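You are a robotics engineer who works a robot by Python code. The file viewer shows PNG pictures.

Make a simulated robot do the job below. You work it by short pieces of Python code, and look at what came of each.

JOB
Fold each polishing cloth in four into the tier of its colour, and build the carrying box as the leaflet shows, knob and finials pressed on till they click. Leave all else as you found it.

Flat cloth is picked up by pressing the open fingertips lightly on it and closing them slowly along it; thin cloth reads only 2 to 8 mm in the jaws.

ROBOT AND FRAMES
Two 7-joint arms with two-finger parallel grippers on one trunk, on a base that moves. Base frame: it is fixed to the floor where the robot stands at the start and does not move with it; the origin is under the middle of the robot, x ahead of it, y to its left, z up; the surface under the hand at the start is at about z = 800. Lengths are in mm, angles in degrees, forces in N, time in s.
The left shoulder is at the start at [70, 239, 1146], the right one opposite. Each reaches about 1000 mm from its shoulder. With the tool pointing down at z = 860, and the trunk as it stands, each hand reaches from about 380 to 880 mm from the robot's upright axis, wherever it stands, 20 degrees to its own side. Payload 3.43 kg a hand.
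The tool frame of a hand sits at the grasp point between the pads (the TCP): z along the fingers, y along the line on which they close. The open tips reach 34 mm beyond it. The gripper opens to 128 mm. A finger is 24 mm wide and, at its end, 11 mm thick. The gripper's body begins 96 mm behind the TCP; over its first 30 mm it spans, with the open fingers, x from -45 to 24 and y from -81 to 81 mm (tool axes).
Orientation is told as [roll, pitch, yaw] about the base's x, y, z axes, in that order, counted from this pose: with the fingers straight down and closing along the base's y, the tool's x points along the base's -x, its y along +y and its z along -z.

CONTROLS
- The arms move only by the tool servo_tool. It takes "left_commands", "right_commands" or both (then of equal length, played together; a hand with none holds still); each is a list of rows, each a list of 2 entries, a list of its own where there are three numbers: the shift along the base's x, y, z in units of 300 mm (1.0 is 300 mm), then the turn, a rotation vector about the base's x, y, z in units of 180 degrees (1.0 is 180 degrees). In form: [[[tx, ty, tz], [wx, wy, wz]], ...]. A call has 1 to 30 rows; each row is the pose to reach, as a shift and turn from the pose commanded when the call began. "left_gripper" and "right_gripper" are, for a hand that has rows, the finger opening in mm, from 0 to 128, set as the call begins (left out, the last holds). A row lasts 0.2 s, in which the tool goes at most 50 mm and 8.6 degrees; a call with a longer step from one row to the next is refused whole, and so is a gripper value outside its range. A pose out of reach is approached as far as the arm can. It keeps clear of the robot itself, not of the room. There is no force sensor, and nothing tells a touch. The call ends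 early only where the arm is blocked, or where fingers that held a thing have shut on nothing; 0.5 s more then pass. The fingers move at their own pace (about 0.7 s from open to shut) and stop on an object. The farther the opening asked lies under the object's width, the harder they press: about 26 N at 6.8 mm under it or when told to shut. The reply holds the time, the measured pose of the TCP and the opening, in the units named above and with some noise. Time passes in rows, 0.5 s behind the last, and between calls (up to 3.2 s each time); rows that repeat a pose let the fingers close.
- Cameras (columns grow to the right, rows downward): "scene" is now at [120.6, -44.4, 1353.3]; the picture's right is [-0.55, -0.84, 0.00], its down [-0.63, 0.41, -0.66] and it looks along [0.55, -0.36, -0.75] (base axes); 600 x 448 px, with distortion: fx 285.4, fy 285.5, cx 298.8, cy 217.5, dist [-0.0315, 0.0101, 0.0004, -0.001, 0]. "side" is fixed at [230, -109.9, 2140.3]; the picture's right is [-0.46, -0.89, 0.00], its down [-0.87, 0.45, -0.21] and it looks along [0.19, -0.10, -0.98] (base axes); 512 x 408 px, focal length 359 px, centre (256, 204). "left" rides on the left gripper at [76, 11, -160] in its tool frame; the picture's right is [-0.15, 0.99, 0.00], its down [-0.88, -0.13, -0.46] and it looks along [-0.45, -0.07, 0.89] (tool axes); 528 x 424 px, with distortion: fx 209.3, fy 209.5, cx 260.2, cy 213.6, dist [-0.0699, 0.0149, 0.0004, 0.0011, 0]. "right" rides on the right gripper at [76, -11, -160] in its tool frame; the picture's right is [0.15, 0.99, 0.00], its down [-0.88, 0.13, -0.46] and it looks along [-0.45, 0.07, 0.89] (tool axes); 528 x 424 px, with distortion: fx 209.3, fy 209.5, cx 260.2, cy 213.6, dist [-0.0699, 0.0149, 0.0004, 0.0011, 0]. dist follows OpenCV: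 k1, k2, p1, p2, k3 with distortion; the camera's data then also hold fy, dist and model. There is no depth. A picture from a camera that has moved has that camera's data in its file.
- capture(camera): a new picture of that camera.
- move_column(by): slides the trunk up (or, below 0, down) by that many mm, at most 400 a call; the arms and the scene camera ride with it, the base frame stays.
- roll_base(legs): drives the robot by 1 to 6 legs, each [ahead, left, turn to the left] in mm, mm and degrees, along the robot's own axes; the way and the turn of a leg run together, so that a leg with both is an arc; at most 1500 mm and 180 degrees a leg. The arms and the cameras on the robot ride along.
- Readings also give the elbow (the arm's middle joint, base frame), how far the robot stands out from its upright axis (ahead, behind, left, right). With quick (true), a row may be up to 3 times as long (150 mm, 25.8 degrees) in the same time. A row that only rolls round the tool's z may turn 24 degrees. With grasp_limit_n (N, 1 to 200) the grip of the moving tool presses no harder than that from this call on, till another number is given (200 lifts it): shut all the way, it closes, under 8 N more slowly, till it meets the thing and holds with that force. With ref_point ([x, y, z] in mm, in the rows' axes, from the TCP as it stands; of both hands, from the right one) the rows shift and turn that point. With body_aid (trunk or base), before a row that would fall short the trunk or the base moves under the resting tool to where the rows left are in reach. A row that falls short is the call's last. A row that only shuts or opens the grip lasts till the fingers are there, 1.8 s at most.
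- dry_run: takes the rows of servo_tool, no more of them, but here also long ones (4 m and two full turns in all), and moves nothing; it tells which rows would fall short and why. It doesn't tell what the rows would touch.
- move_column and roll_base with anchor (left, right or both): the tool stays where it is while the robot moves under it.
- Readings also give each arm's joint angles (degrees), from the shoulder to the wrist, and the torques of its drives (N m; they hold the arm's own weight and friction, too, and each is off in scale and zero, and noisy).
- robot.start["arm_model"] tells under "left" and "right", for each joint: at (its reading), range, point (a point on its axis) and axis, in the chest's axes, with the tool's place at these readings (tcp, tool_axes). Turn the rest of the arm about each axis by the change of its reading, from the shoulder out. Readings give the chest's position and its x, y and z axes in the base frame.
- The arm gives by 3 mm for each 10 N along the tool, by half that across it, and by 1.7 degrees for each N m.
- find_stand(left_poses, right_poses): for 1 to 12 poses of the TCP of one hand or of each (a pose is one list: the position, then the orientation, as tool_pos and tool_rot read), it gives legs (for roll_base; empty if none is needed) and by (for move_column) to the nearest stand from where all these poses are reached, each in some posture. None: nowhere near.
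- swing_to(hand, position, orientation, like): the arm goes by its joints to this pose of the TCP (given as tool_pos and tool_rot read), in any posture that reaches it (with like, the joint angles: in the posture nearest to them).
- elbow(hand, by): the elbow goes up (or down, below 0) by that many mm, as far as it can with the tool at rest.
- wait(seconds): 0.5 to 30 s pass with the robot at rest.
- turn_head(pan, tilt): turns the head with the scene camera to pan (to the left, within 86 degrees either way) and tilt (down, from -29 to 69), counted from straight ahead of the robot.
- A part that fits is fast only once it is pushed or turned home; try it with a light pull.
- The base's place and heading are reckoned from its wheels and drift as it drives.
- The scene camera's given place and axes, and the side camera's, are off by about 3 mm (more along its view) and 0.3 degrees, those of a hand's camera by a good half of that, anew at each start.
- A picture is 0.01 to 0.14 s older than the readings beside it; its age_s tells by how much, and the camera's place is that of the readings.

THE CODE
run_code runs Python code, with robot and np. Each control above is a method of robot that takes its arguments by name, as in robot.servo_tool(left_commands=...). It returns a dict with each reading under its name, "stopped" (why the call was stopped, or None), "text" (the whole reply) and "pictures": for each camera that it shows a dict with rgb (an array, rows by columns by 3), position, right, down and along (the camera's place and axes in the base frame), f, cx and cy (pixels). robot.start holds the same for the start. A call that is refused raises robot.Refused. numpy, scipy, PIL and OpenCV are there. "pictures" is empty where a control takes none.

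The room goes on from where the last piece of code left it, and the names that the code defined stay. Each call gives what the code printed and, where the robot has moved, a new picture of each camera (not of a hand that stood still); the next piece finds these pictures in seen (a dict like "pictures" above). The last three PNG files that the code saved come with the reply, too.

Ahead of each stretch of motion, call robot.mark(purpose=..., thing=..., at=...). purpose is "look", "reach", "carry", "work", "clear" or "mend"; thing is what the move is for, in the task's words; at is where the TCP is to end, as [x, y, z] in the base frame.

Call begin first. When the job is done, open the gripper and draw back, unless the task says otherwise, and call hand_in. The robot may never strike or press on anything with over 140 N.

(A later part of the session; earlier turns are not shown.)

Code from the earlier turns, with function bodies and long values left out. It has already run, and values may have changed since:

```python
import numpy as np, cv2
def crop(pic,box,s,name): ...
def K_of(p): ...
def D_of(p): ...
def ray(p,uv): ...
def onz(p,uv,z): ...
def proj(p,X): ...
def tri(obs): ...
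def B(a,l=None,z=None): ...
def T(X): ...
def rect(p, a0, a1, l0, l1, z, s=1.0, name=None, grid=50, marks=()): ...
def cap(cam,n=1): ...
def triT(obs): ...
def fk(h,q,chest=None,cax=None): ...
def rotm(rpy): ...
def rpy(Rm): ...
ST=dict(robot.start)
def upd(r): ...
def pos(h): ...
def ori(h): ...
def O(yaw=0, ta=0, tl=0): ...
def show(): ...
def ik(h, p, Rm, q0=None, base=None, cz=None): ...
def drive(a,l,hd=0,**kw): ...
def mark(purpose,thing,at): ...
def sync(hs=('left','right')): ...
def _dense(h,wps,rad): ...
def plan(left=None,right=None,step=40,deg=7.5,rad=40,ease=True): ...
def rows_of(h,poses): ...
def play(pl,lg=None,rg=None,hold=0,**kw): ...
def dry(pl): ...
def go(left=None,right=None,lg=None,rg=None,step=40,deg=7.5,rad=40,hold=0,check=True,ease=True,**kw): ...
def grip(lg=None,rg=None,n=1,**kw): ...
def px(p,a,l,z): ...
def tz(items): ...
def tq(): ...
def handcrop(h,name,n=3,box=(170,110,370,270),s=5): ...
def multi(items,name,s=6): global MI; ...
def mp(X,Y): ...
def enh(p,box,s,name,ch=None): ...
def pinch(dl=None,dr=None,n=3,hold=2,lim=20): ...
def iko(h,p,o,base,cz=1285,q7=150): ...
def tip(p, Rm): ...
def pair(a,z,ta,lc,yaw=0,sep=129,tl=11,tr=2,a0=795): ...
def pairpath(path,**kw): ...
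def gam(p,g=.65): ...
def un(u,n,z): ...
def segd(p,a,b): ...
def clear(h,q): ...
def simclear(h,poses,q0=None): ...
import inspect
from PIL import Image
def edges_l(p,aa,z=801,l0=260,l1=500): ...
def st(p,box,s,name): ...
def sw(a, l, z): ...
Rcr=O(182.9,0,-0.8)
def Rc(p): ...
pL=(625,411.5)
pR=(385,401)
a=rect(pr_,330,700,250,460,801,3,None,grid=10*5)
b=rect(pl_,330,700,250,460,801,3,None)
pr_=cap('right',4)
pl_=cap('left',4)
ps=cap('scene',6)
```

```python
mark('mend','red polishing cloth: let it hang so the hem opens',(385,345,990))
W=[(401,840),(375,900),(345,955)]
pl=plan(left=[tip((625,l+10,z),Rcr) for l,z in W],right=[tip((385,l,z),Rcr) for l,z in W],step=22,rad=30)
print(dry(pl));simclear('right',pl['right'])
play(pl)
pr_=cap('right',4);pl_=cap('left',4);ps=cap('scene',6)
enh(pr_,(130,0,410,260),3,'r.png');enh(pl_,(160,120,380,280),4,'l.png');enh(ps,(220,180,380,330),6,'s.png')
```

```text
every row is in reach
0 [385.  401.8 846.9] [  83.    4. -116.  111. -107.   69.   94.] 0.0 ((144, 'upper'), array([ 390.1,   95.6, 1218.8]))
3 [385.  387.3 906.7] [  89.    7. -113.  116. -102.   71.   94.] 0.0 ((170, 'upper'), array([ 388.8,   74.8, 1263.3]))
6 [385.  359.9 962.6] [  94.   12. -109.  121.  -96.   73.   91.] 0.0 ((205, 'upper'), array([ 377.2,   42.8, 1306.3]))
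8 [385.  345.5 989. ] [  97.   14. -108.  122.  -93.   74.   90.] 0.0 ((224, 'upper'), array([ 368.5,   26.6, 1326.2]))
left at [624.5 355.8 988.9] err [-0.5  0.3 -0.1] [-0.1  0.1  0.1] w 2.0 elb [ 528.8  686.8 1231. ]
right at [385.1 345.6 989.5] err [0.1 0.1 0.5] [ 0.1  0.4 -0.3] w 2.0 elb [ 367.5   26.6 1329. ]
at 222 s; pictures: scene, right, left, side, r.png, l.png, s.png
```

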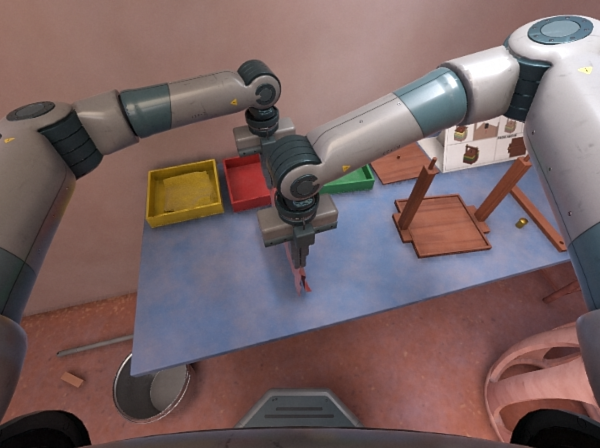

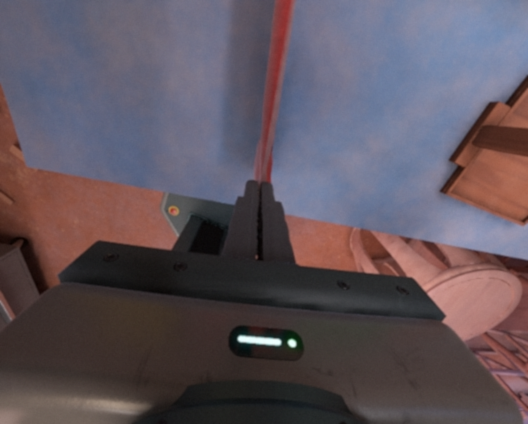

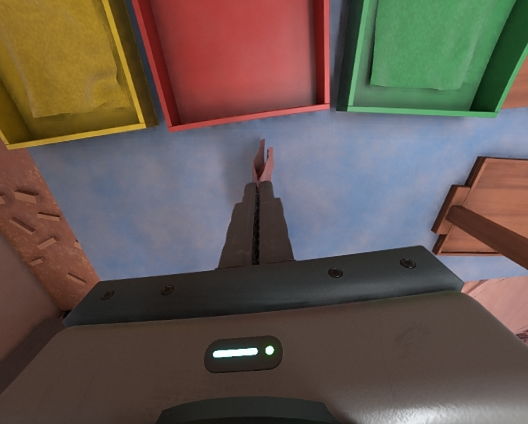

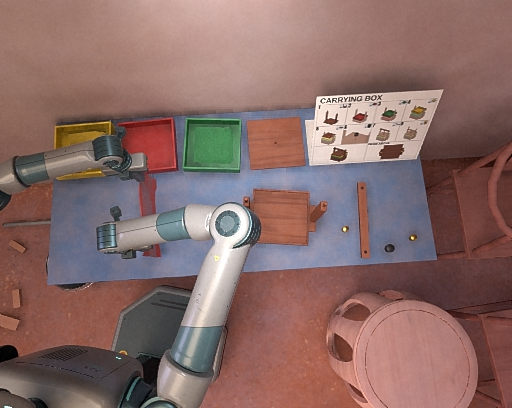

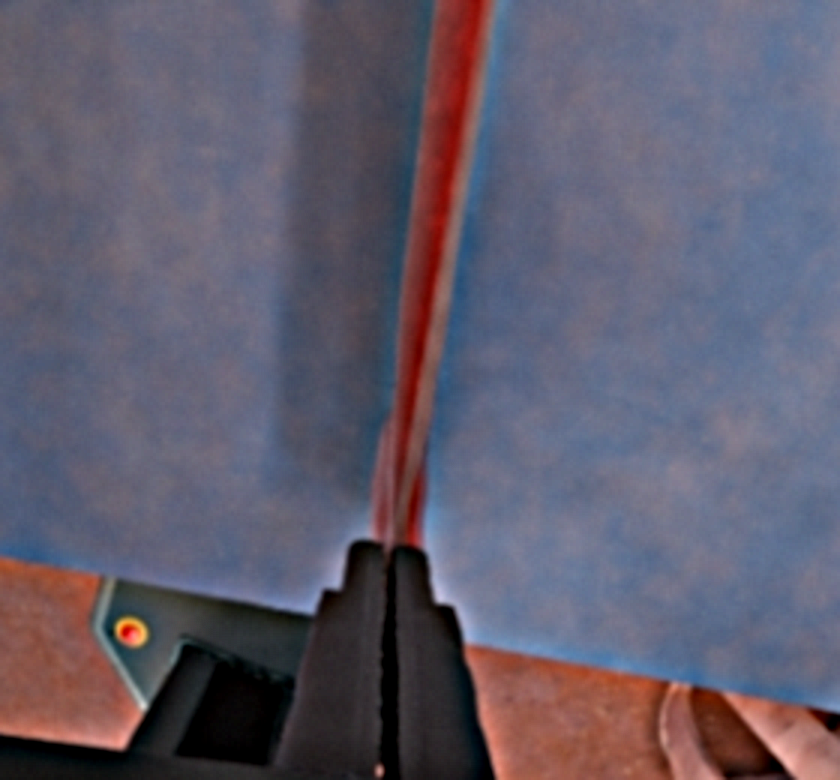

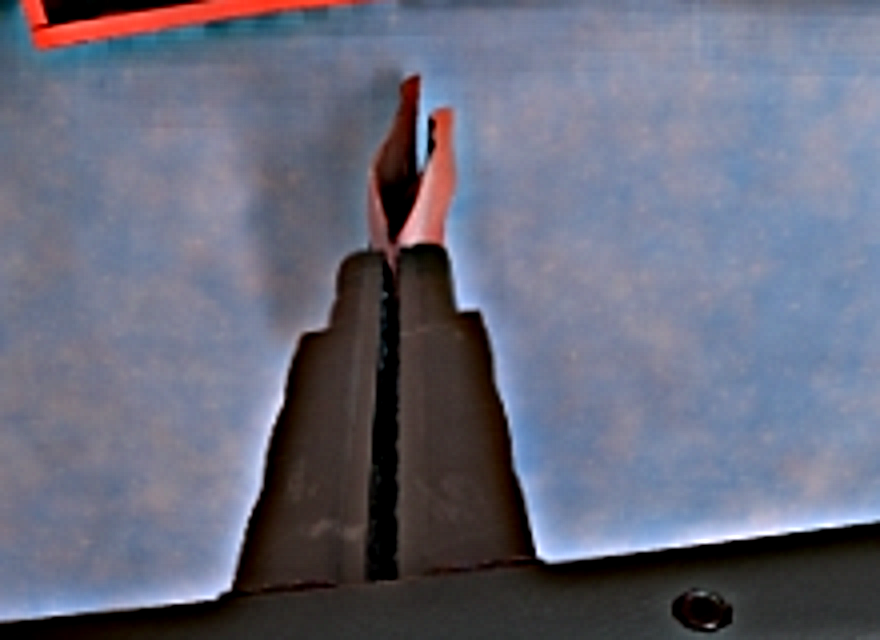

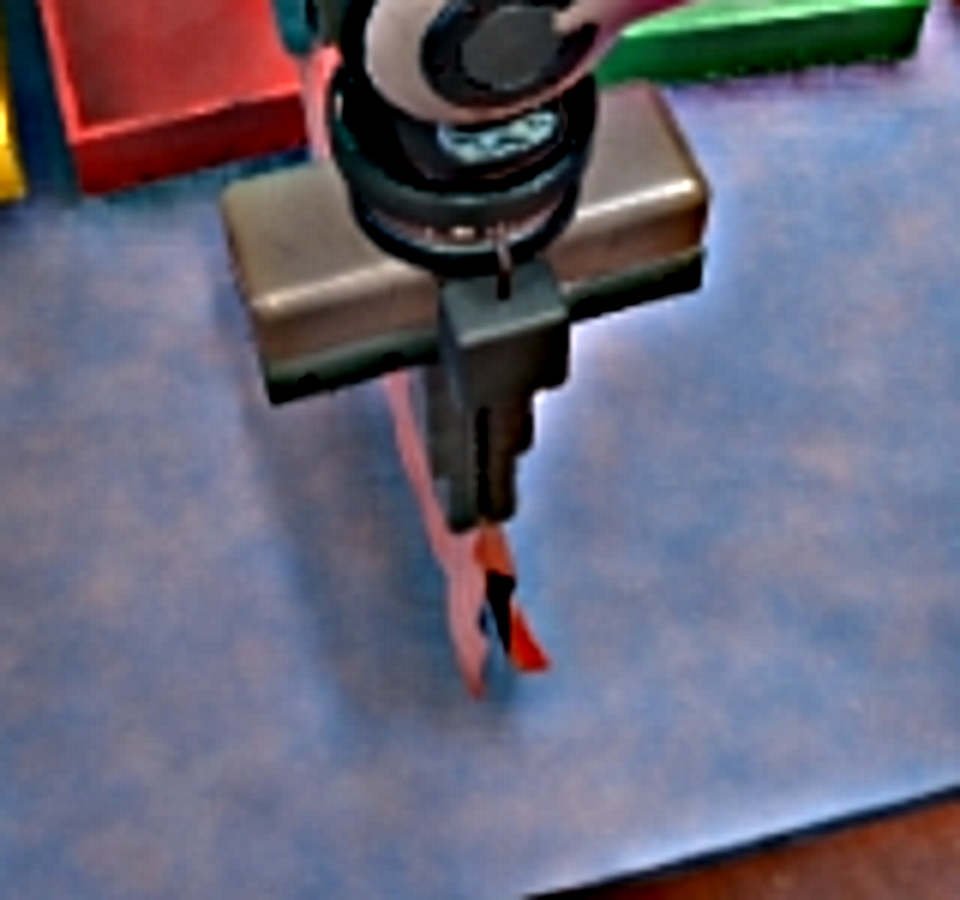

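```python
for lc in (430,400,370):
  for yw in (90,95):
    for h,w in (('right',tip((505,lc-66,799.3),O(yw,0,2))),('left',tip((505,lc+60,801),O(yw,0,-13)))):
        pl=plan(**{h:[w]},step=40,deg=10)
        q=np.array(ST[h+'_joint angles'])
        for p_,R__ in pl[h]: q,e,pts=ik(h,p_,R__,q0=q)
        print(lc,yw,h,q.round(),round(e,1),clear(h,q) if h=='right' else '')
```

```text
430 90 right [  79.    8. -109.   91. -102.   68.  161.] 0.0 ((122, 'upper'), array([ 376. ,   67.1, 1191.8]))
430 90 left [  70.   46. -101.  115. -114.   61.   -2.] 0.0 
430 95 right [  79.    8. -109.   91. -102.   68.  156.] 0.0 ((123, 'upper'), array([ 376.4,   67.4, 1192.9]))
430 95 left [  70.   46. -100.  115. -114.   61.    3.] 0.0 
400 90 right [  79.   12. -109.   93. -102.   67.  160.] 0.0 ((123, 'upper'), array([ 367.2,   42.5, 1194.8]))
400 90 left [  70.   42. -101.  113. -114.   62.    1.] 0.0 
400 95 right [  79.   12. -110.   93. -102.   67.  155.] 0.0 ((123, 'upper'), array([ 367.6,   42.9, 1196. ]))
400 95 left [  70.   42. -100.  113. -114.   62.    6.] 0.0 
370 90 right [  79.   15. -110.   94. -102.   67.  157.] 0.0 ((116, 'fore'), array([ 357.2,   19.1, 1198.1]))
370 90 left [  71.   38. -101.  111. -114.   62.    3.] 0.0 
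370 95 right [  79.   15. -110.   94. -102.   67.  152.] 0.0 ((116, 'fore'), array([ 357.6,   19.5, 1199.3]))
370 95 left [  70.   38. -100.  111. -114.   63.    8.] 0.0
at 222 s; pictures: none, as the robot has not moved
```

```python
mark('mend','red polishing cloth: lay the strip flat',(385,487,843))
W=[(346,937),(400,878),(455,828),(487,809)]
go(left=[tip((625,l+10,z),Rcr) for l,z in W],right=[tip((385,l,z),Rcr) for l,z in W],step=18,rad=20)
pr_=cap('right',6);pl_=cap('left',6);ps=cap('scene',6)
a=rect(pr_,330,700,330,540,801,3,None,grid=10*5);b=rect(pl_,330,700,330,540,801,3,None)
Image.fromarray(np.hstack([a,b])).save('rr.png')
enh(pr_,(190,0,470,260),3,'r.png');enh(pl_,(200,120,420,280),4,'l.png')
```

```text
left at [624.  497.8 842.9] err [-1.   0.4 -0.1] [-0.3  0.   0. ] w 2.0 elb [ 490.2  804.2 1160. ]
right at [385.1 488.3 843. ] err [0.1 0.9 0. ] [-0.   0.4 -0.3] w 2.0 elb [ 399.8  176.3 1205. ]
at 225 s; pictures: scene, right, left, side, rr.png, r.png, l.png
```

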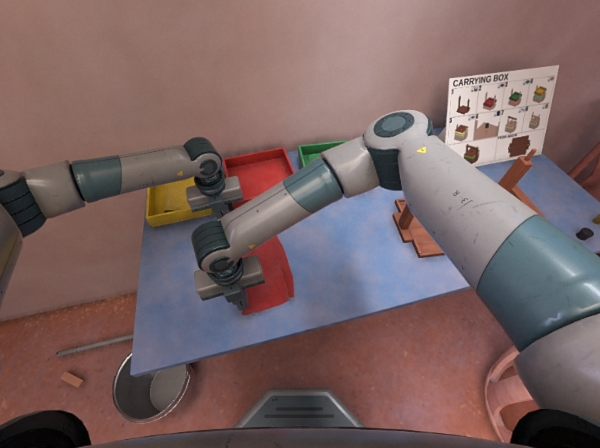

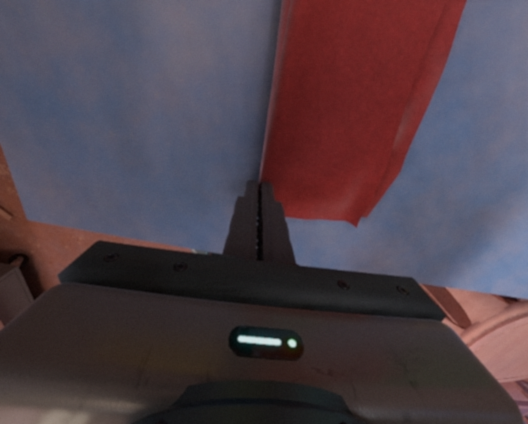

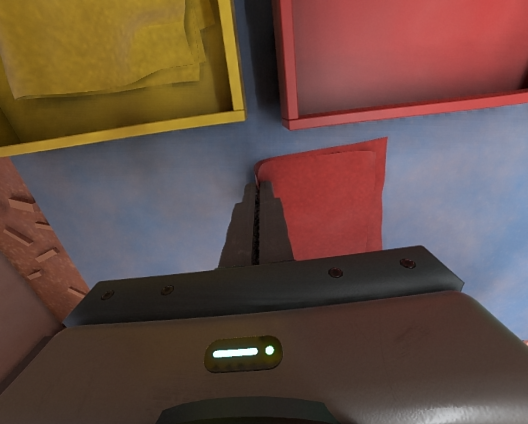

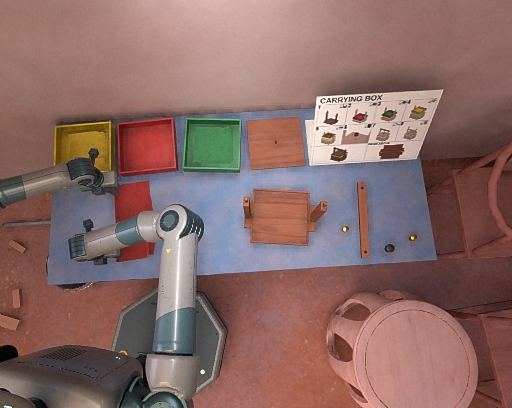

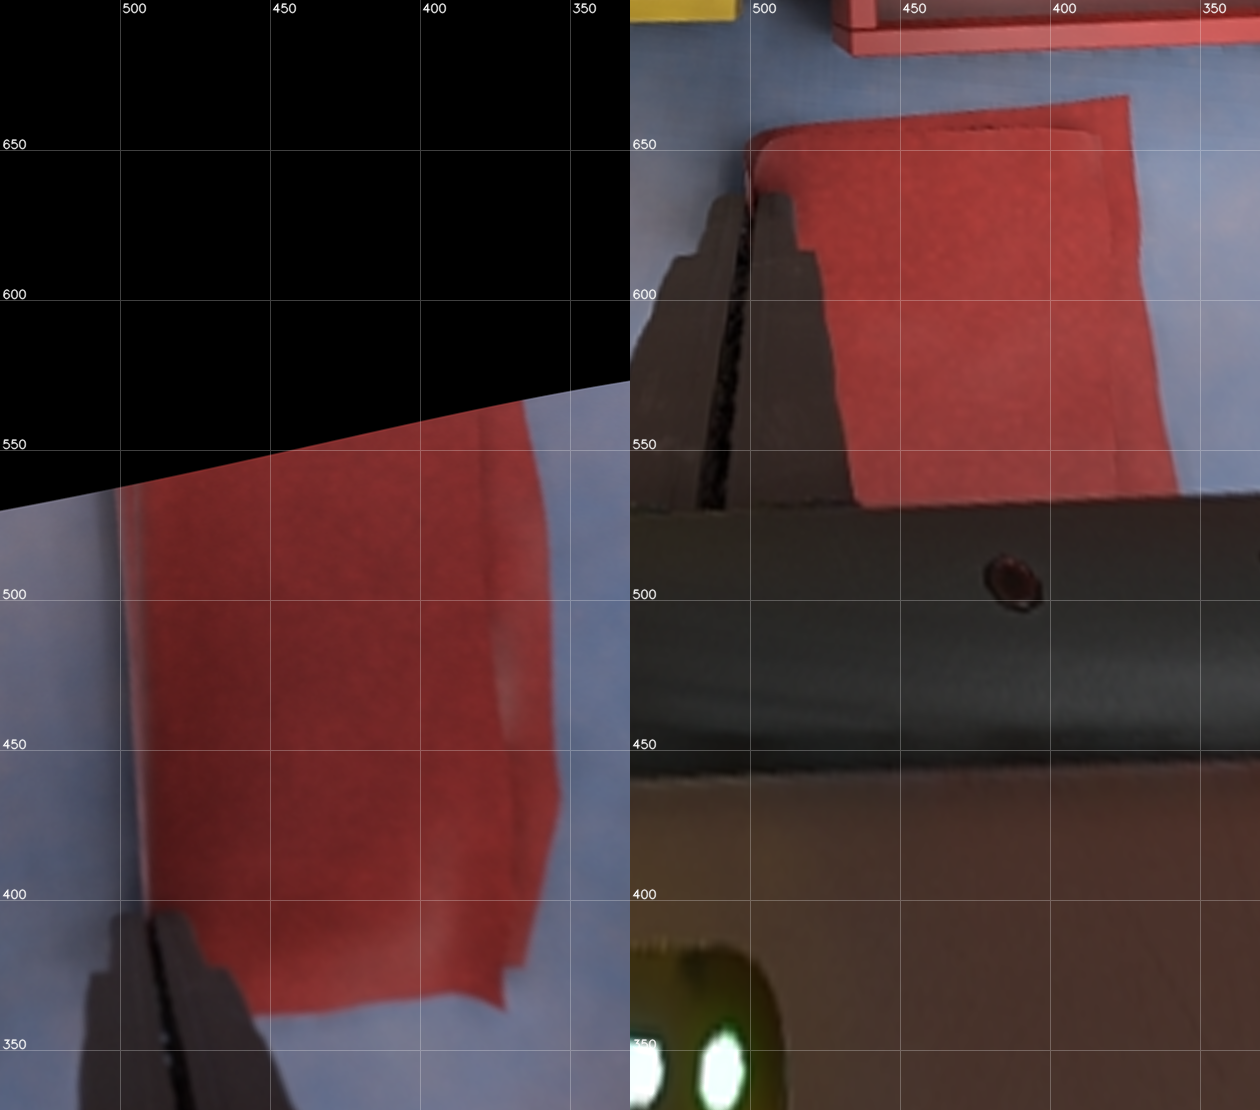

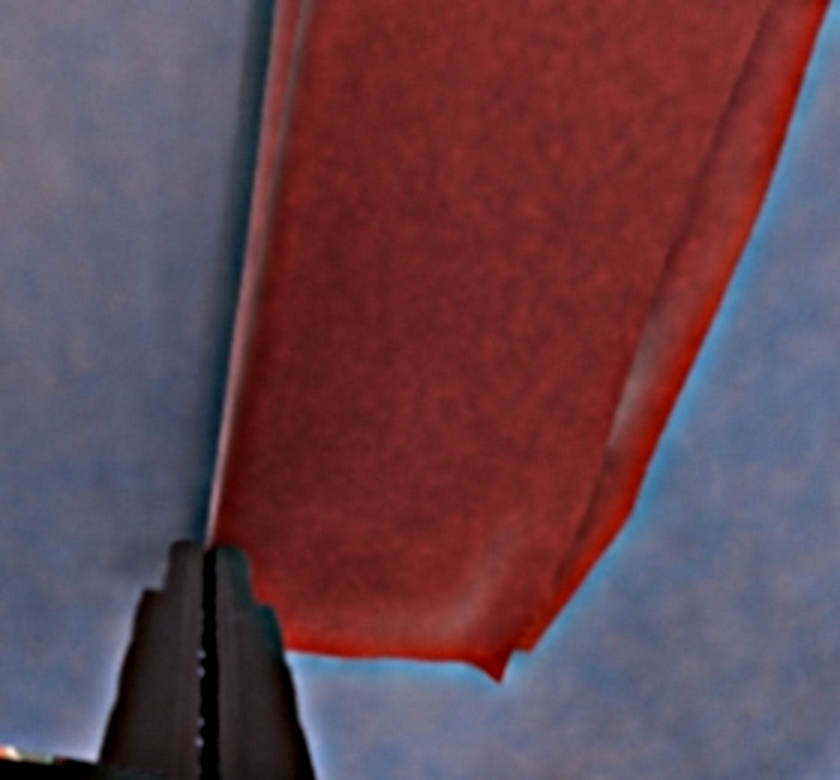

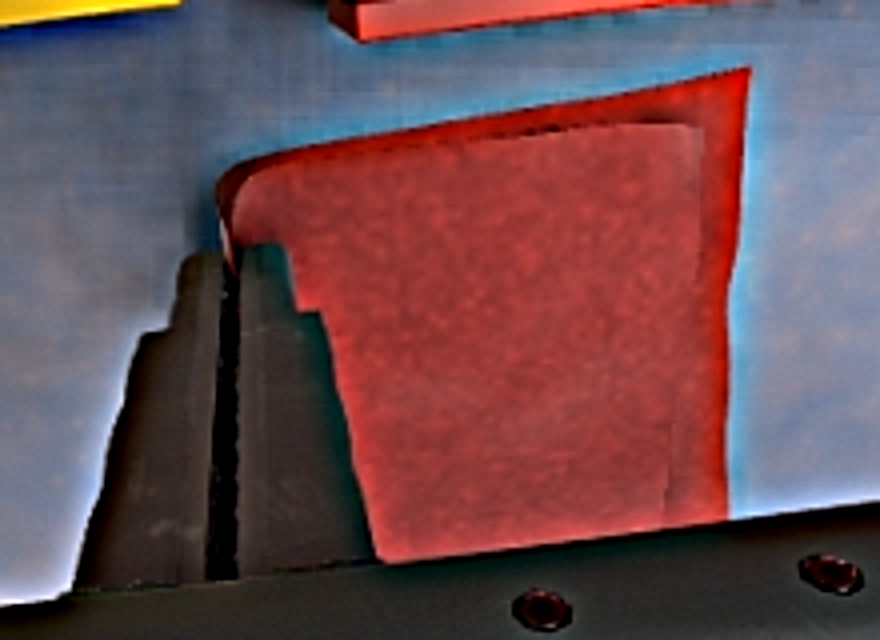

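```python
mark('reach','red polishing cloth: middle of the strip',(514,374,872))
L=[tip((625,512,848),Rcr),tip((615,528,870),O(130,0,-8)),tip((530,520,855),O(92.7,0,-13)),tip((512,508,838),O(92.7,0,-13))]
R_=[tip((385,497,848),Rcr),tip((420,365,870),O(130,0,0)),tip((505,370,855),O(92.7,0,2)),tip((517,374,838),O(92.7,0,2))]
pl=plan(left=L,right=R_,step=40,deg=8,rad=25);print(dry(pl));simclear('right',pl['right'])
play(pl,lg=46,rg=46)
pr_=cap('right',6);pl_=cap('left',6);ps=cap('scene',6)
a=rect(pr_,340,690,330,560,801,2.5,None);b=rect(pl_,340,690,330,560,801,2.5,None);c=rect(ps,340,690,330,560,801,2.5,None)
Image.fromarray(np.hstack([a,b,c])).save('rr.png')
enh(pr_,(60,60,470,280),3,'r.png');enh(pl_,(60,60,470,280),3,'l.png')
```

```text
every row is in reach
0 [385.  492.4 862.2] [  82.   -7. -113.  103. -103.   71.   96.] 0.0 ((186, 'upper'), array([ 403.9,  179.5, 1216.5]))
3 [397.  452.2 889.5] [  84.   -1. -110.  108. -102.   73.  111.] 0.0 ((168, 'upper'), array([ 400.6,  133.6, 1232.3]))
6 [411.7 396.5 898.8] [  85.    7. -109.  111. -102.   74.  129.] 0.0 ((150, 'upper'), array([ 386.5,   75.6, 1236. ]))
9 [442.  366.  900.1] [  84.   11. -107.  108. -101.   74.  143.] 0.0 ((145, 'upper'), array([ 375.4,   46.7, 1232. ]))
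12 [492.6 368.3 891.2] [  82.   10. -105.   98. -100.   74.  157.] 0.0 ((136, 'upper'), array([ 377.2,   56.8, 1218.2]))
14 [517.  372.8 872. ] [  80.    8. -104.   91. -100.   73.  158.] 0.0 ((129, 'upper'), array([ 379.7,   70.9, 1204. ]))
left at [511.6 516.2 870.8] err [-0.4  0.5 -0.3] [ 0.2 -0.   0.2] w 46.0 elb [ 452.8  893.7 1180. ]
right at [516.8 373.2 871.5] err [-0.2  0.4 -0.5] [ 0.  -0.   0.1] w 45.8 elb [ 378.5   68.6 1205. ]
at 228 s; pictures: scene, right, left, side, rr.png, r.png, l.png
```

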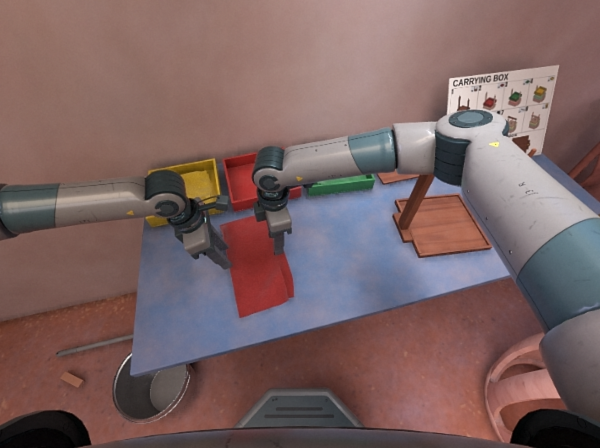

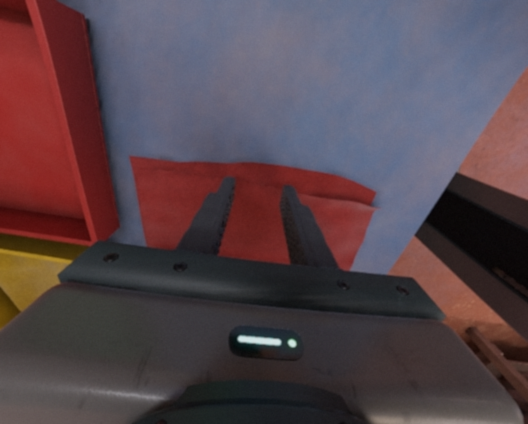

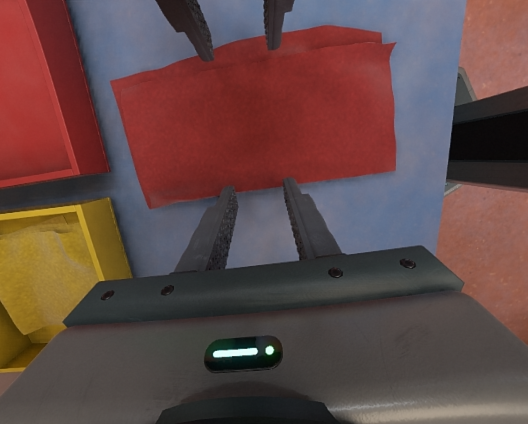

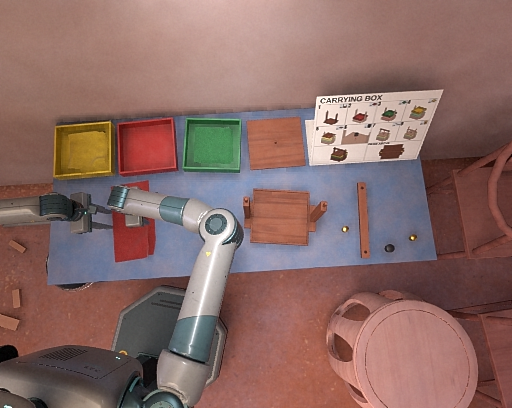

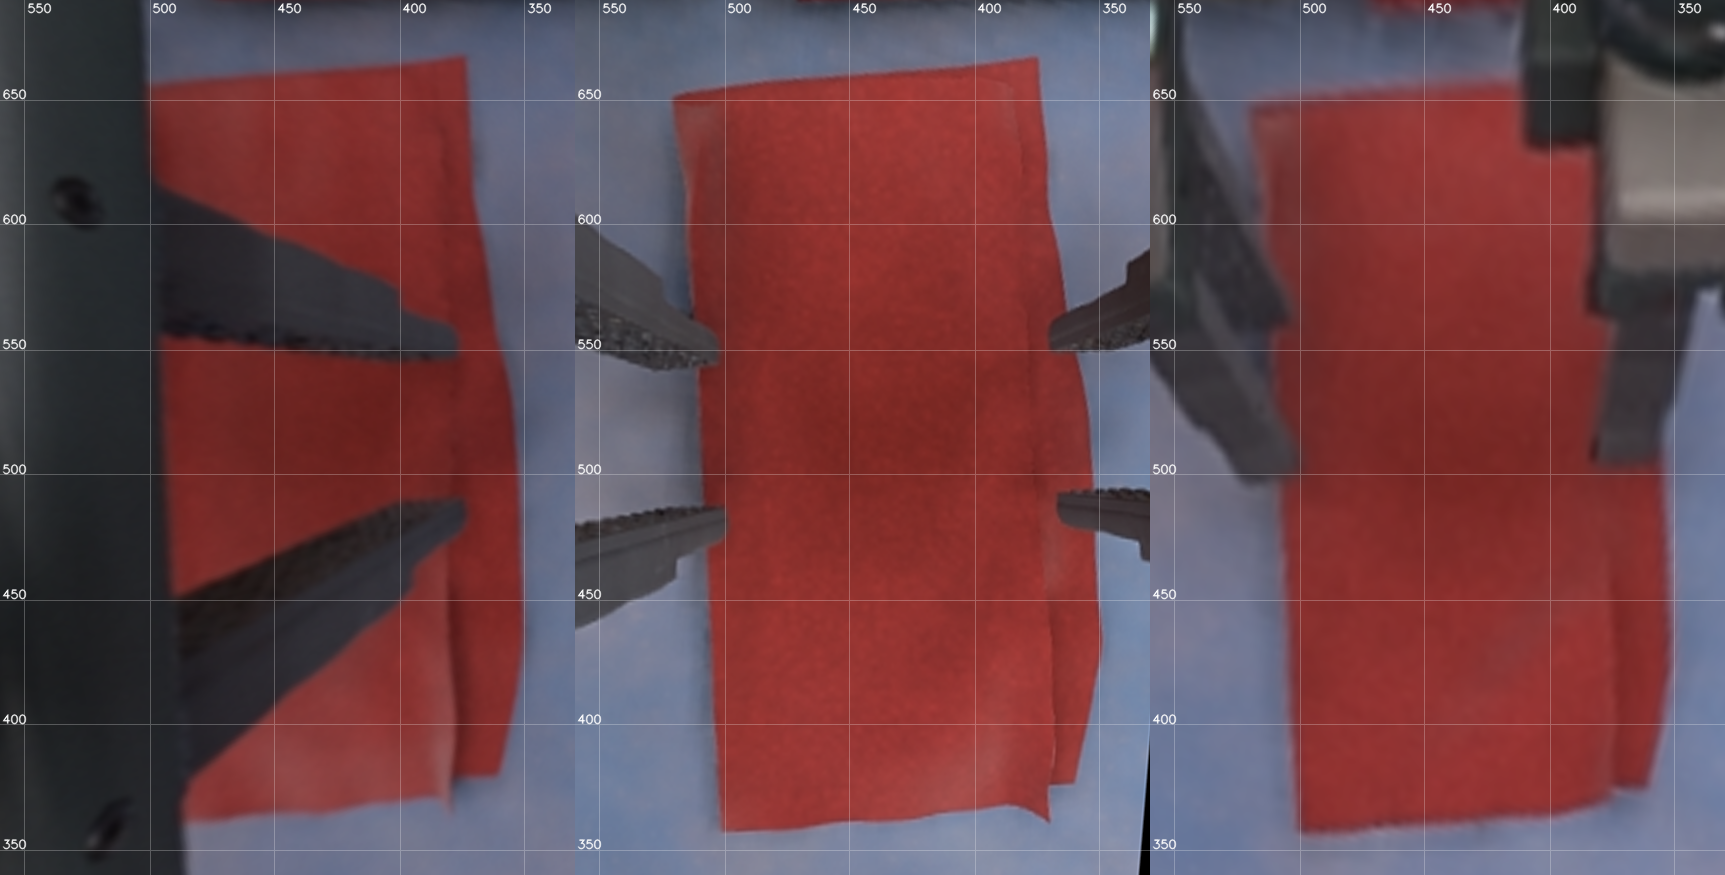

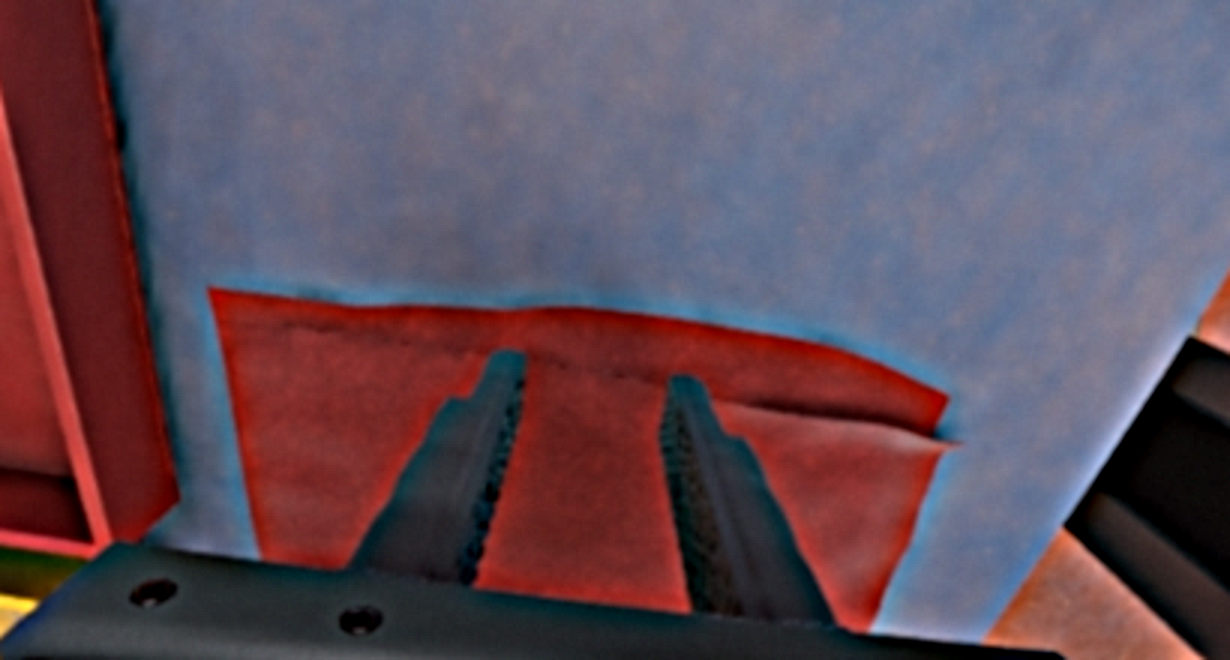

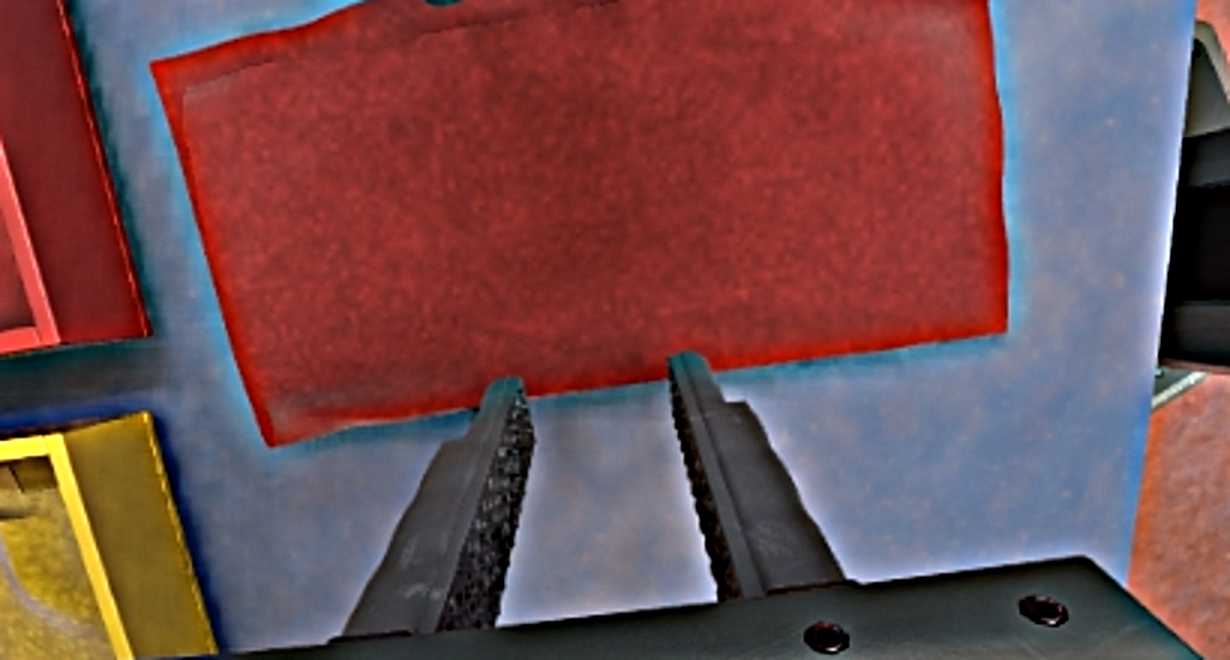

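```python
RL=O(94.5,0,-13);RR=O(94.5,0,2)
mark('reach','red polishing cloth: pinch the middle',tip((517,374.5,799.3),RR)[0])
go(left=[tip((507,497.5,815),RL),tip((507,496.5,801),RL)],right=[tip((517,374.5,815),RR),tip((517,374.5,799.3),RR)],step=14,rad=4)
grip(0,0,n=5,grasp_limit_n=20)
pr_=cap('right',6);pl_=cap('left',6);ps=cap('scene',6)
a=rect(pr_,340,690,330,560,801,2.5,None);b=rect(pl_,340,690,330,560,801,2.5,None);c=rect(ps,340,690,330,560,801,2.5,None)
Image.fromarray(np.hstack([a,b,c])).save('rr.png')
enh(pr_,(60,60,470,280),3,'r.png');enh(pl_,(60,0,470,280),3,'l.png')
```

```text
left at [506.5 504.  836.6] err [-0.5 -0.1  2.5] [ 0.1 -0.4 -0. ] w 46.0 elb [ 453.5  879.8 1157. ]
right at [517.  373.7 835.4] err [-0.   0.4  2.1] [-0.1 -0.1 -0.2] w 45.8 elb [ 375.3   75.9 1182. ]
left at [506.9 504.  836.6] err [-0.1 -0.1  2.5] [0.  0.2 0. ] w 2.8 elb [ 453.9  878.9 1157. ]
right at [517.2 374.6 835.3] err [0.2 1.3 2. ] [-0.2  0.1 -0.1] w 11.2 elb [ 375.4   78.1 1182. ]
at 232 s; pictures: scene, right, left, side, rr.png, r.png, l.png
```

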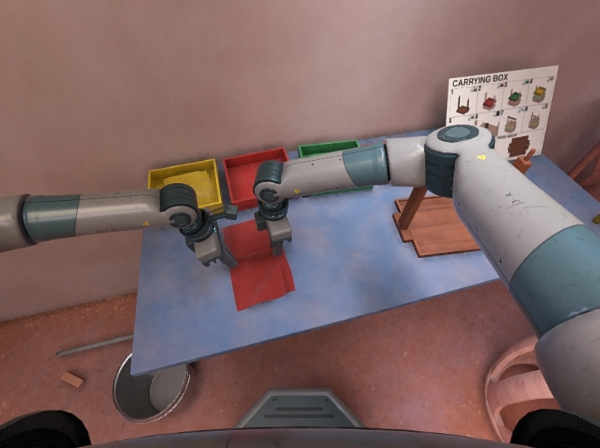

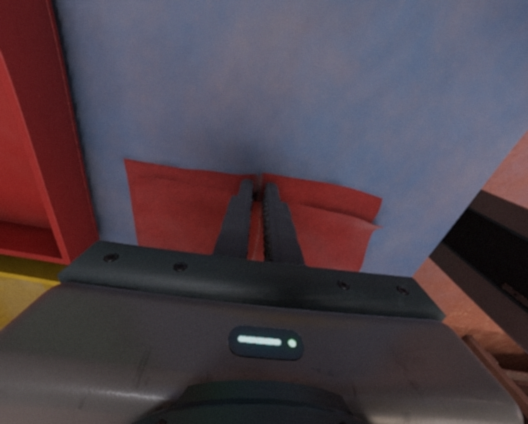

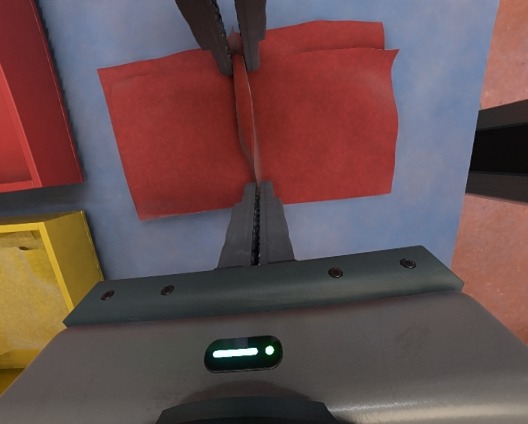

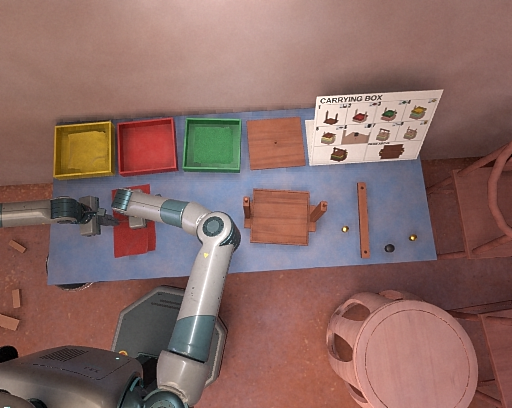

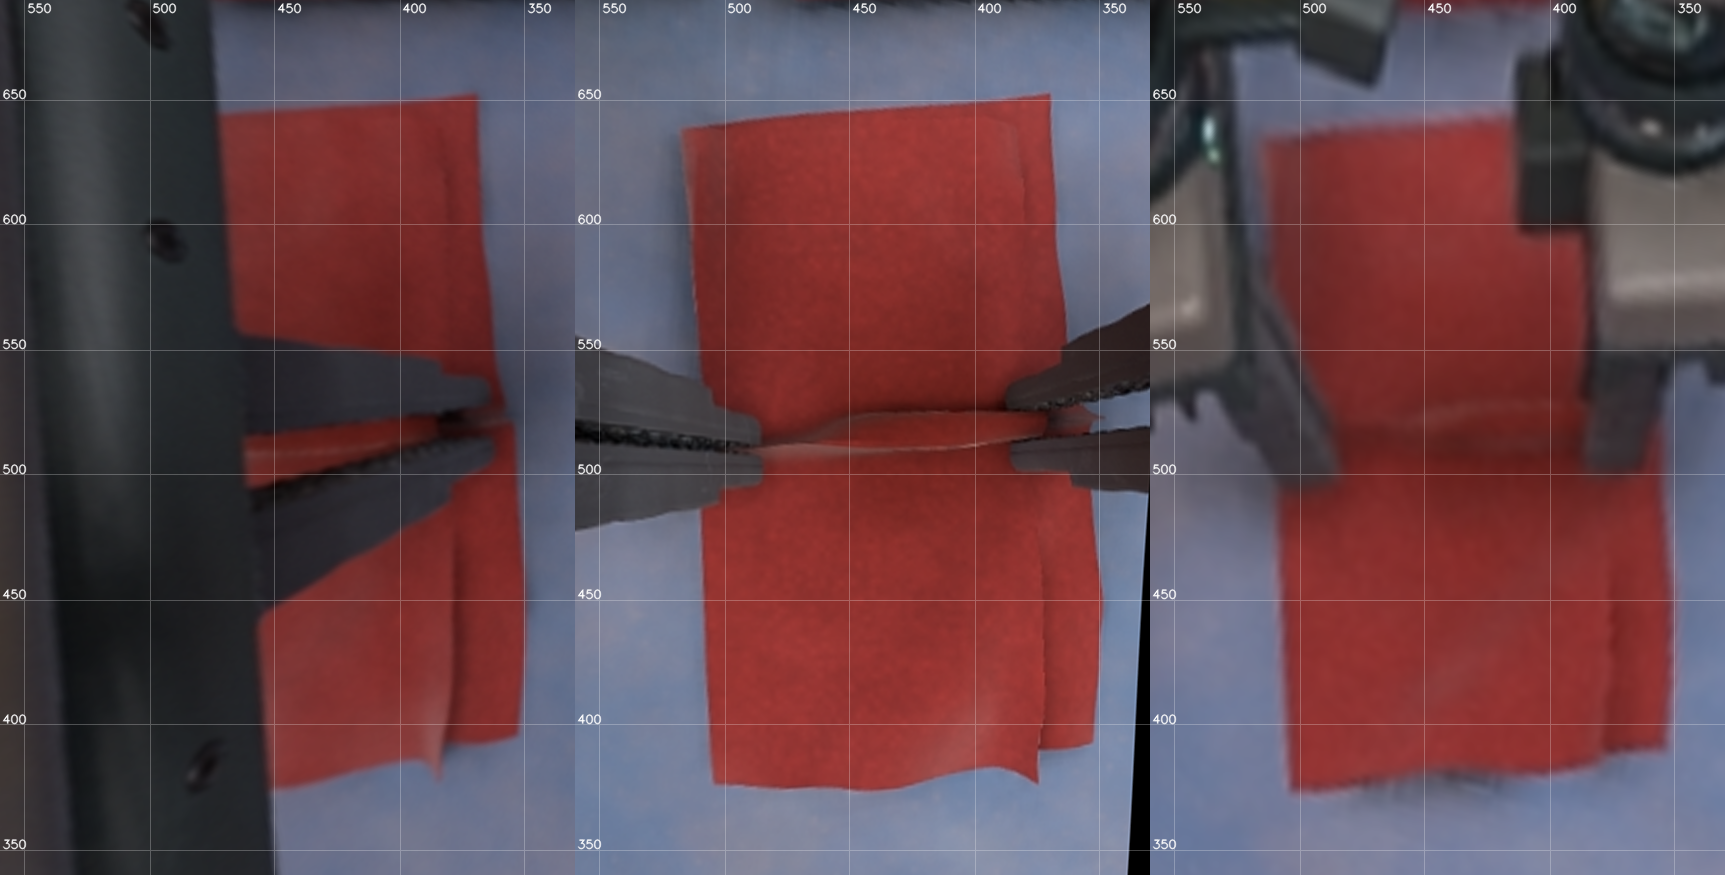

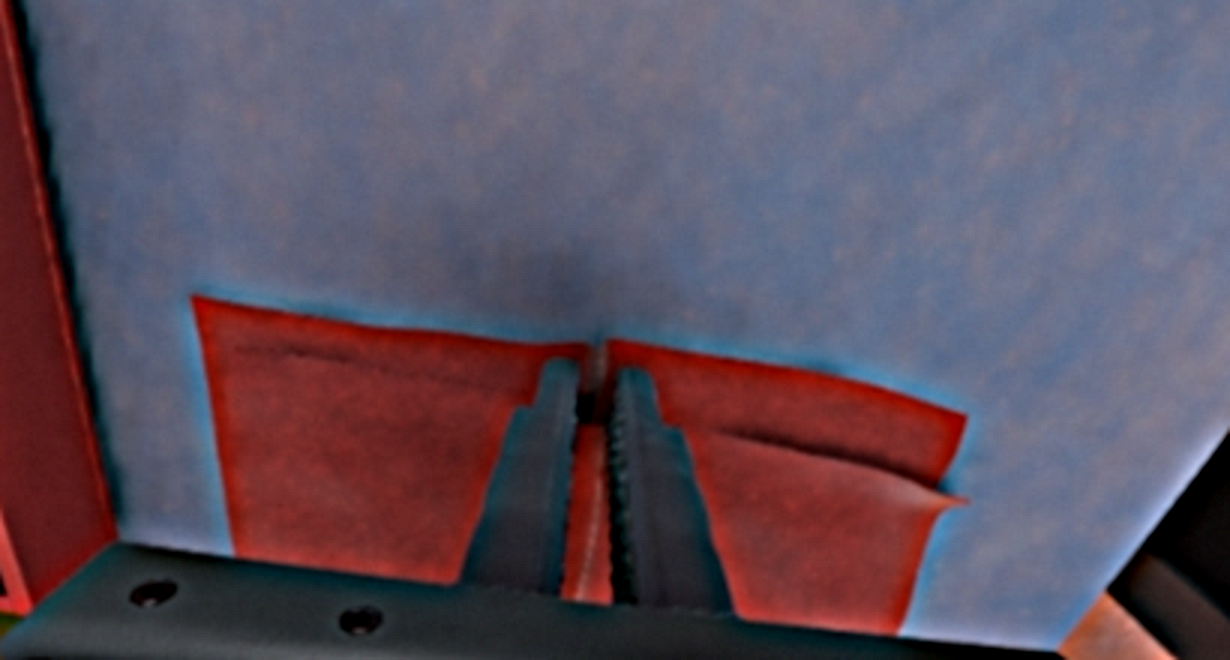

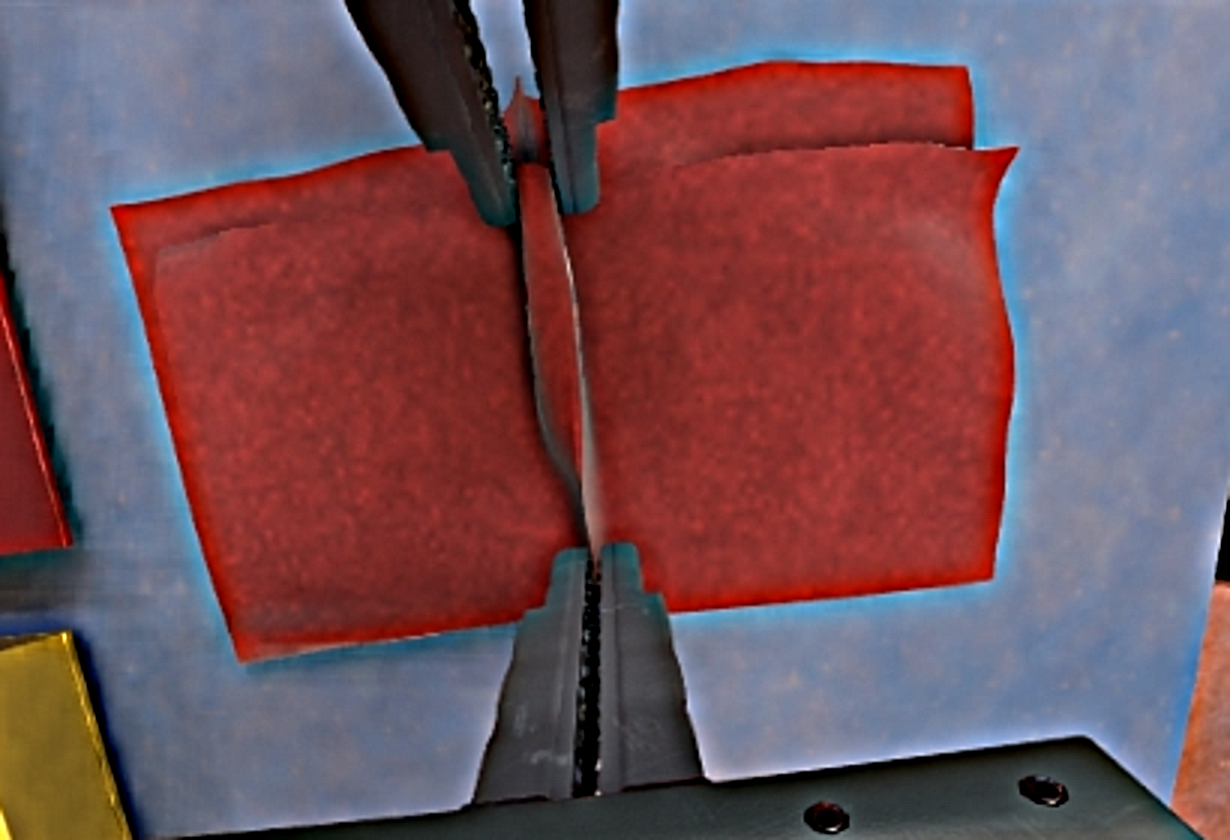

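```python
mark('work','red polishing cloth: second fold',tip((517,374.5,808),RR)[0])
go(left=[tip((507,496.5,809),RL)],right=[tip((517,374.5,807.5),RR)],lg=0,rg=0,step=3,grasp_limit_n=200)
pr_=cap('right',6);pl_=cap('left',6)
enh(pr_,(60,60,470,280),3,'r.png');enh(pl_,(60,0,470,280),3,'l.png')
```

```text
left at [506.6 504.8 841.9] err [-0.4  0.6 -0.2] [ 0.   0.3 -0.1] w 2.8 elb [ 455.3  880.6 1163. ]
right at [517.  374.5 841.7] err [0.  1.2 0.2] [-0.1  0.2 -0.1] w 11.0 elb [ 377.1   76.7 1190. ]
at 233 s; pictures: scene, right, left, side, r.png, l.png
```

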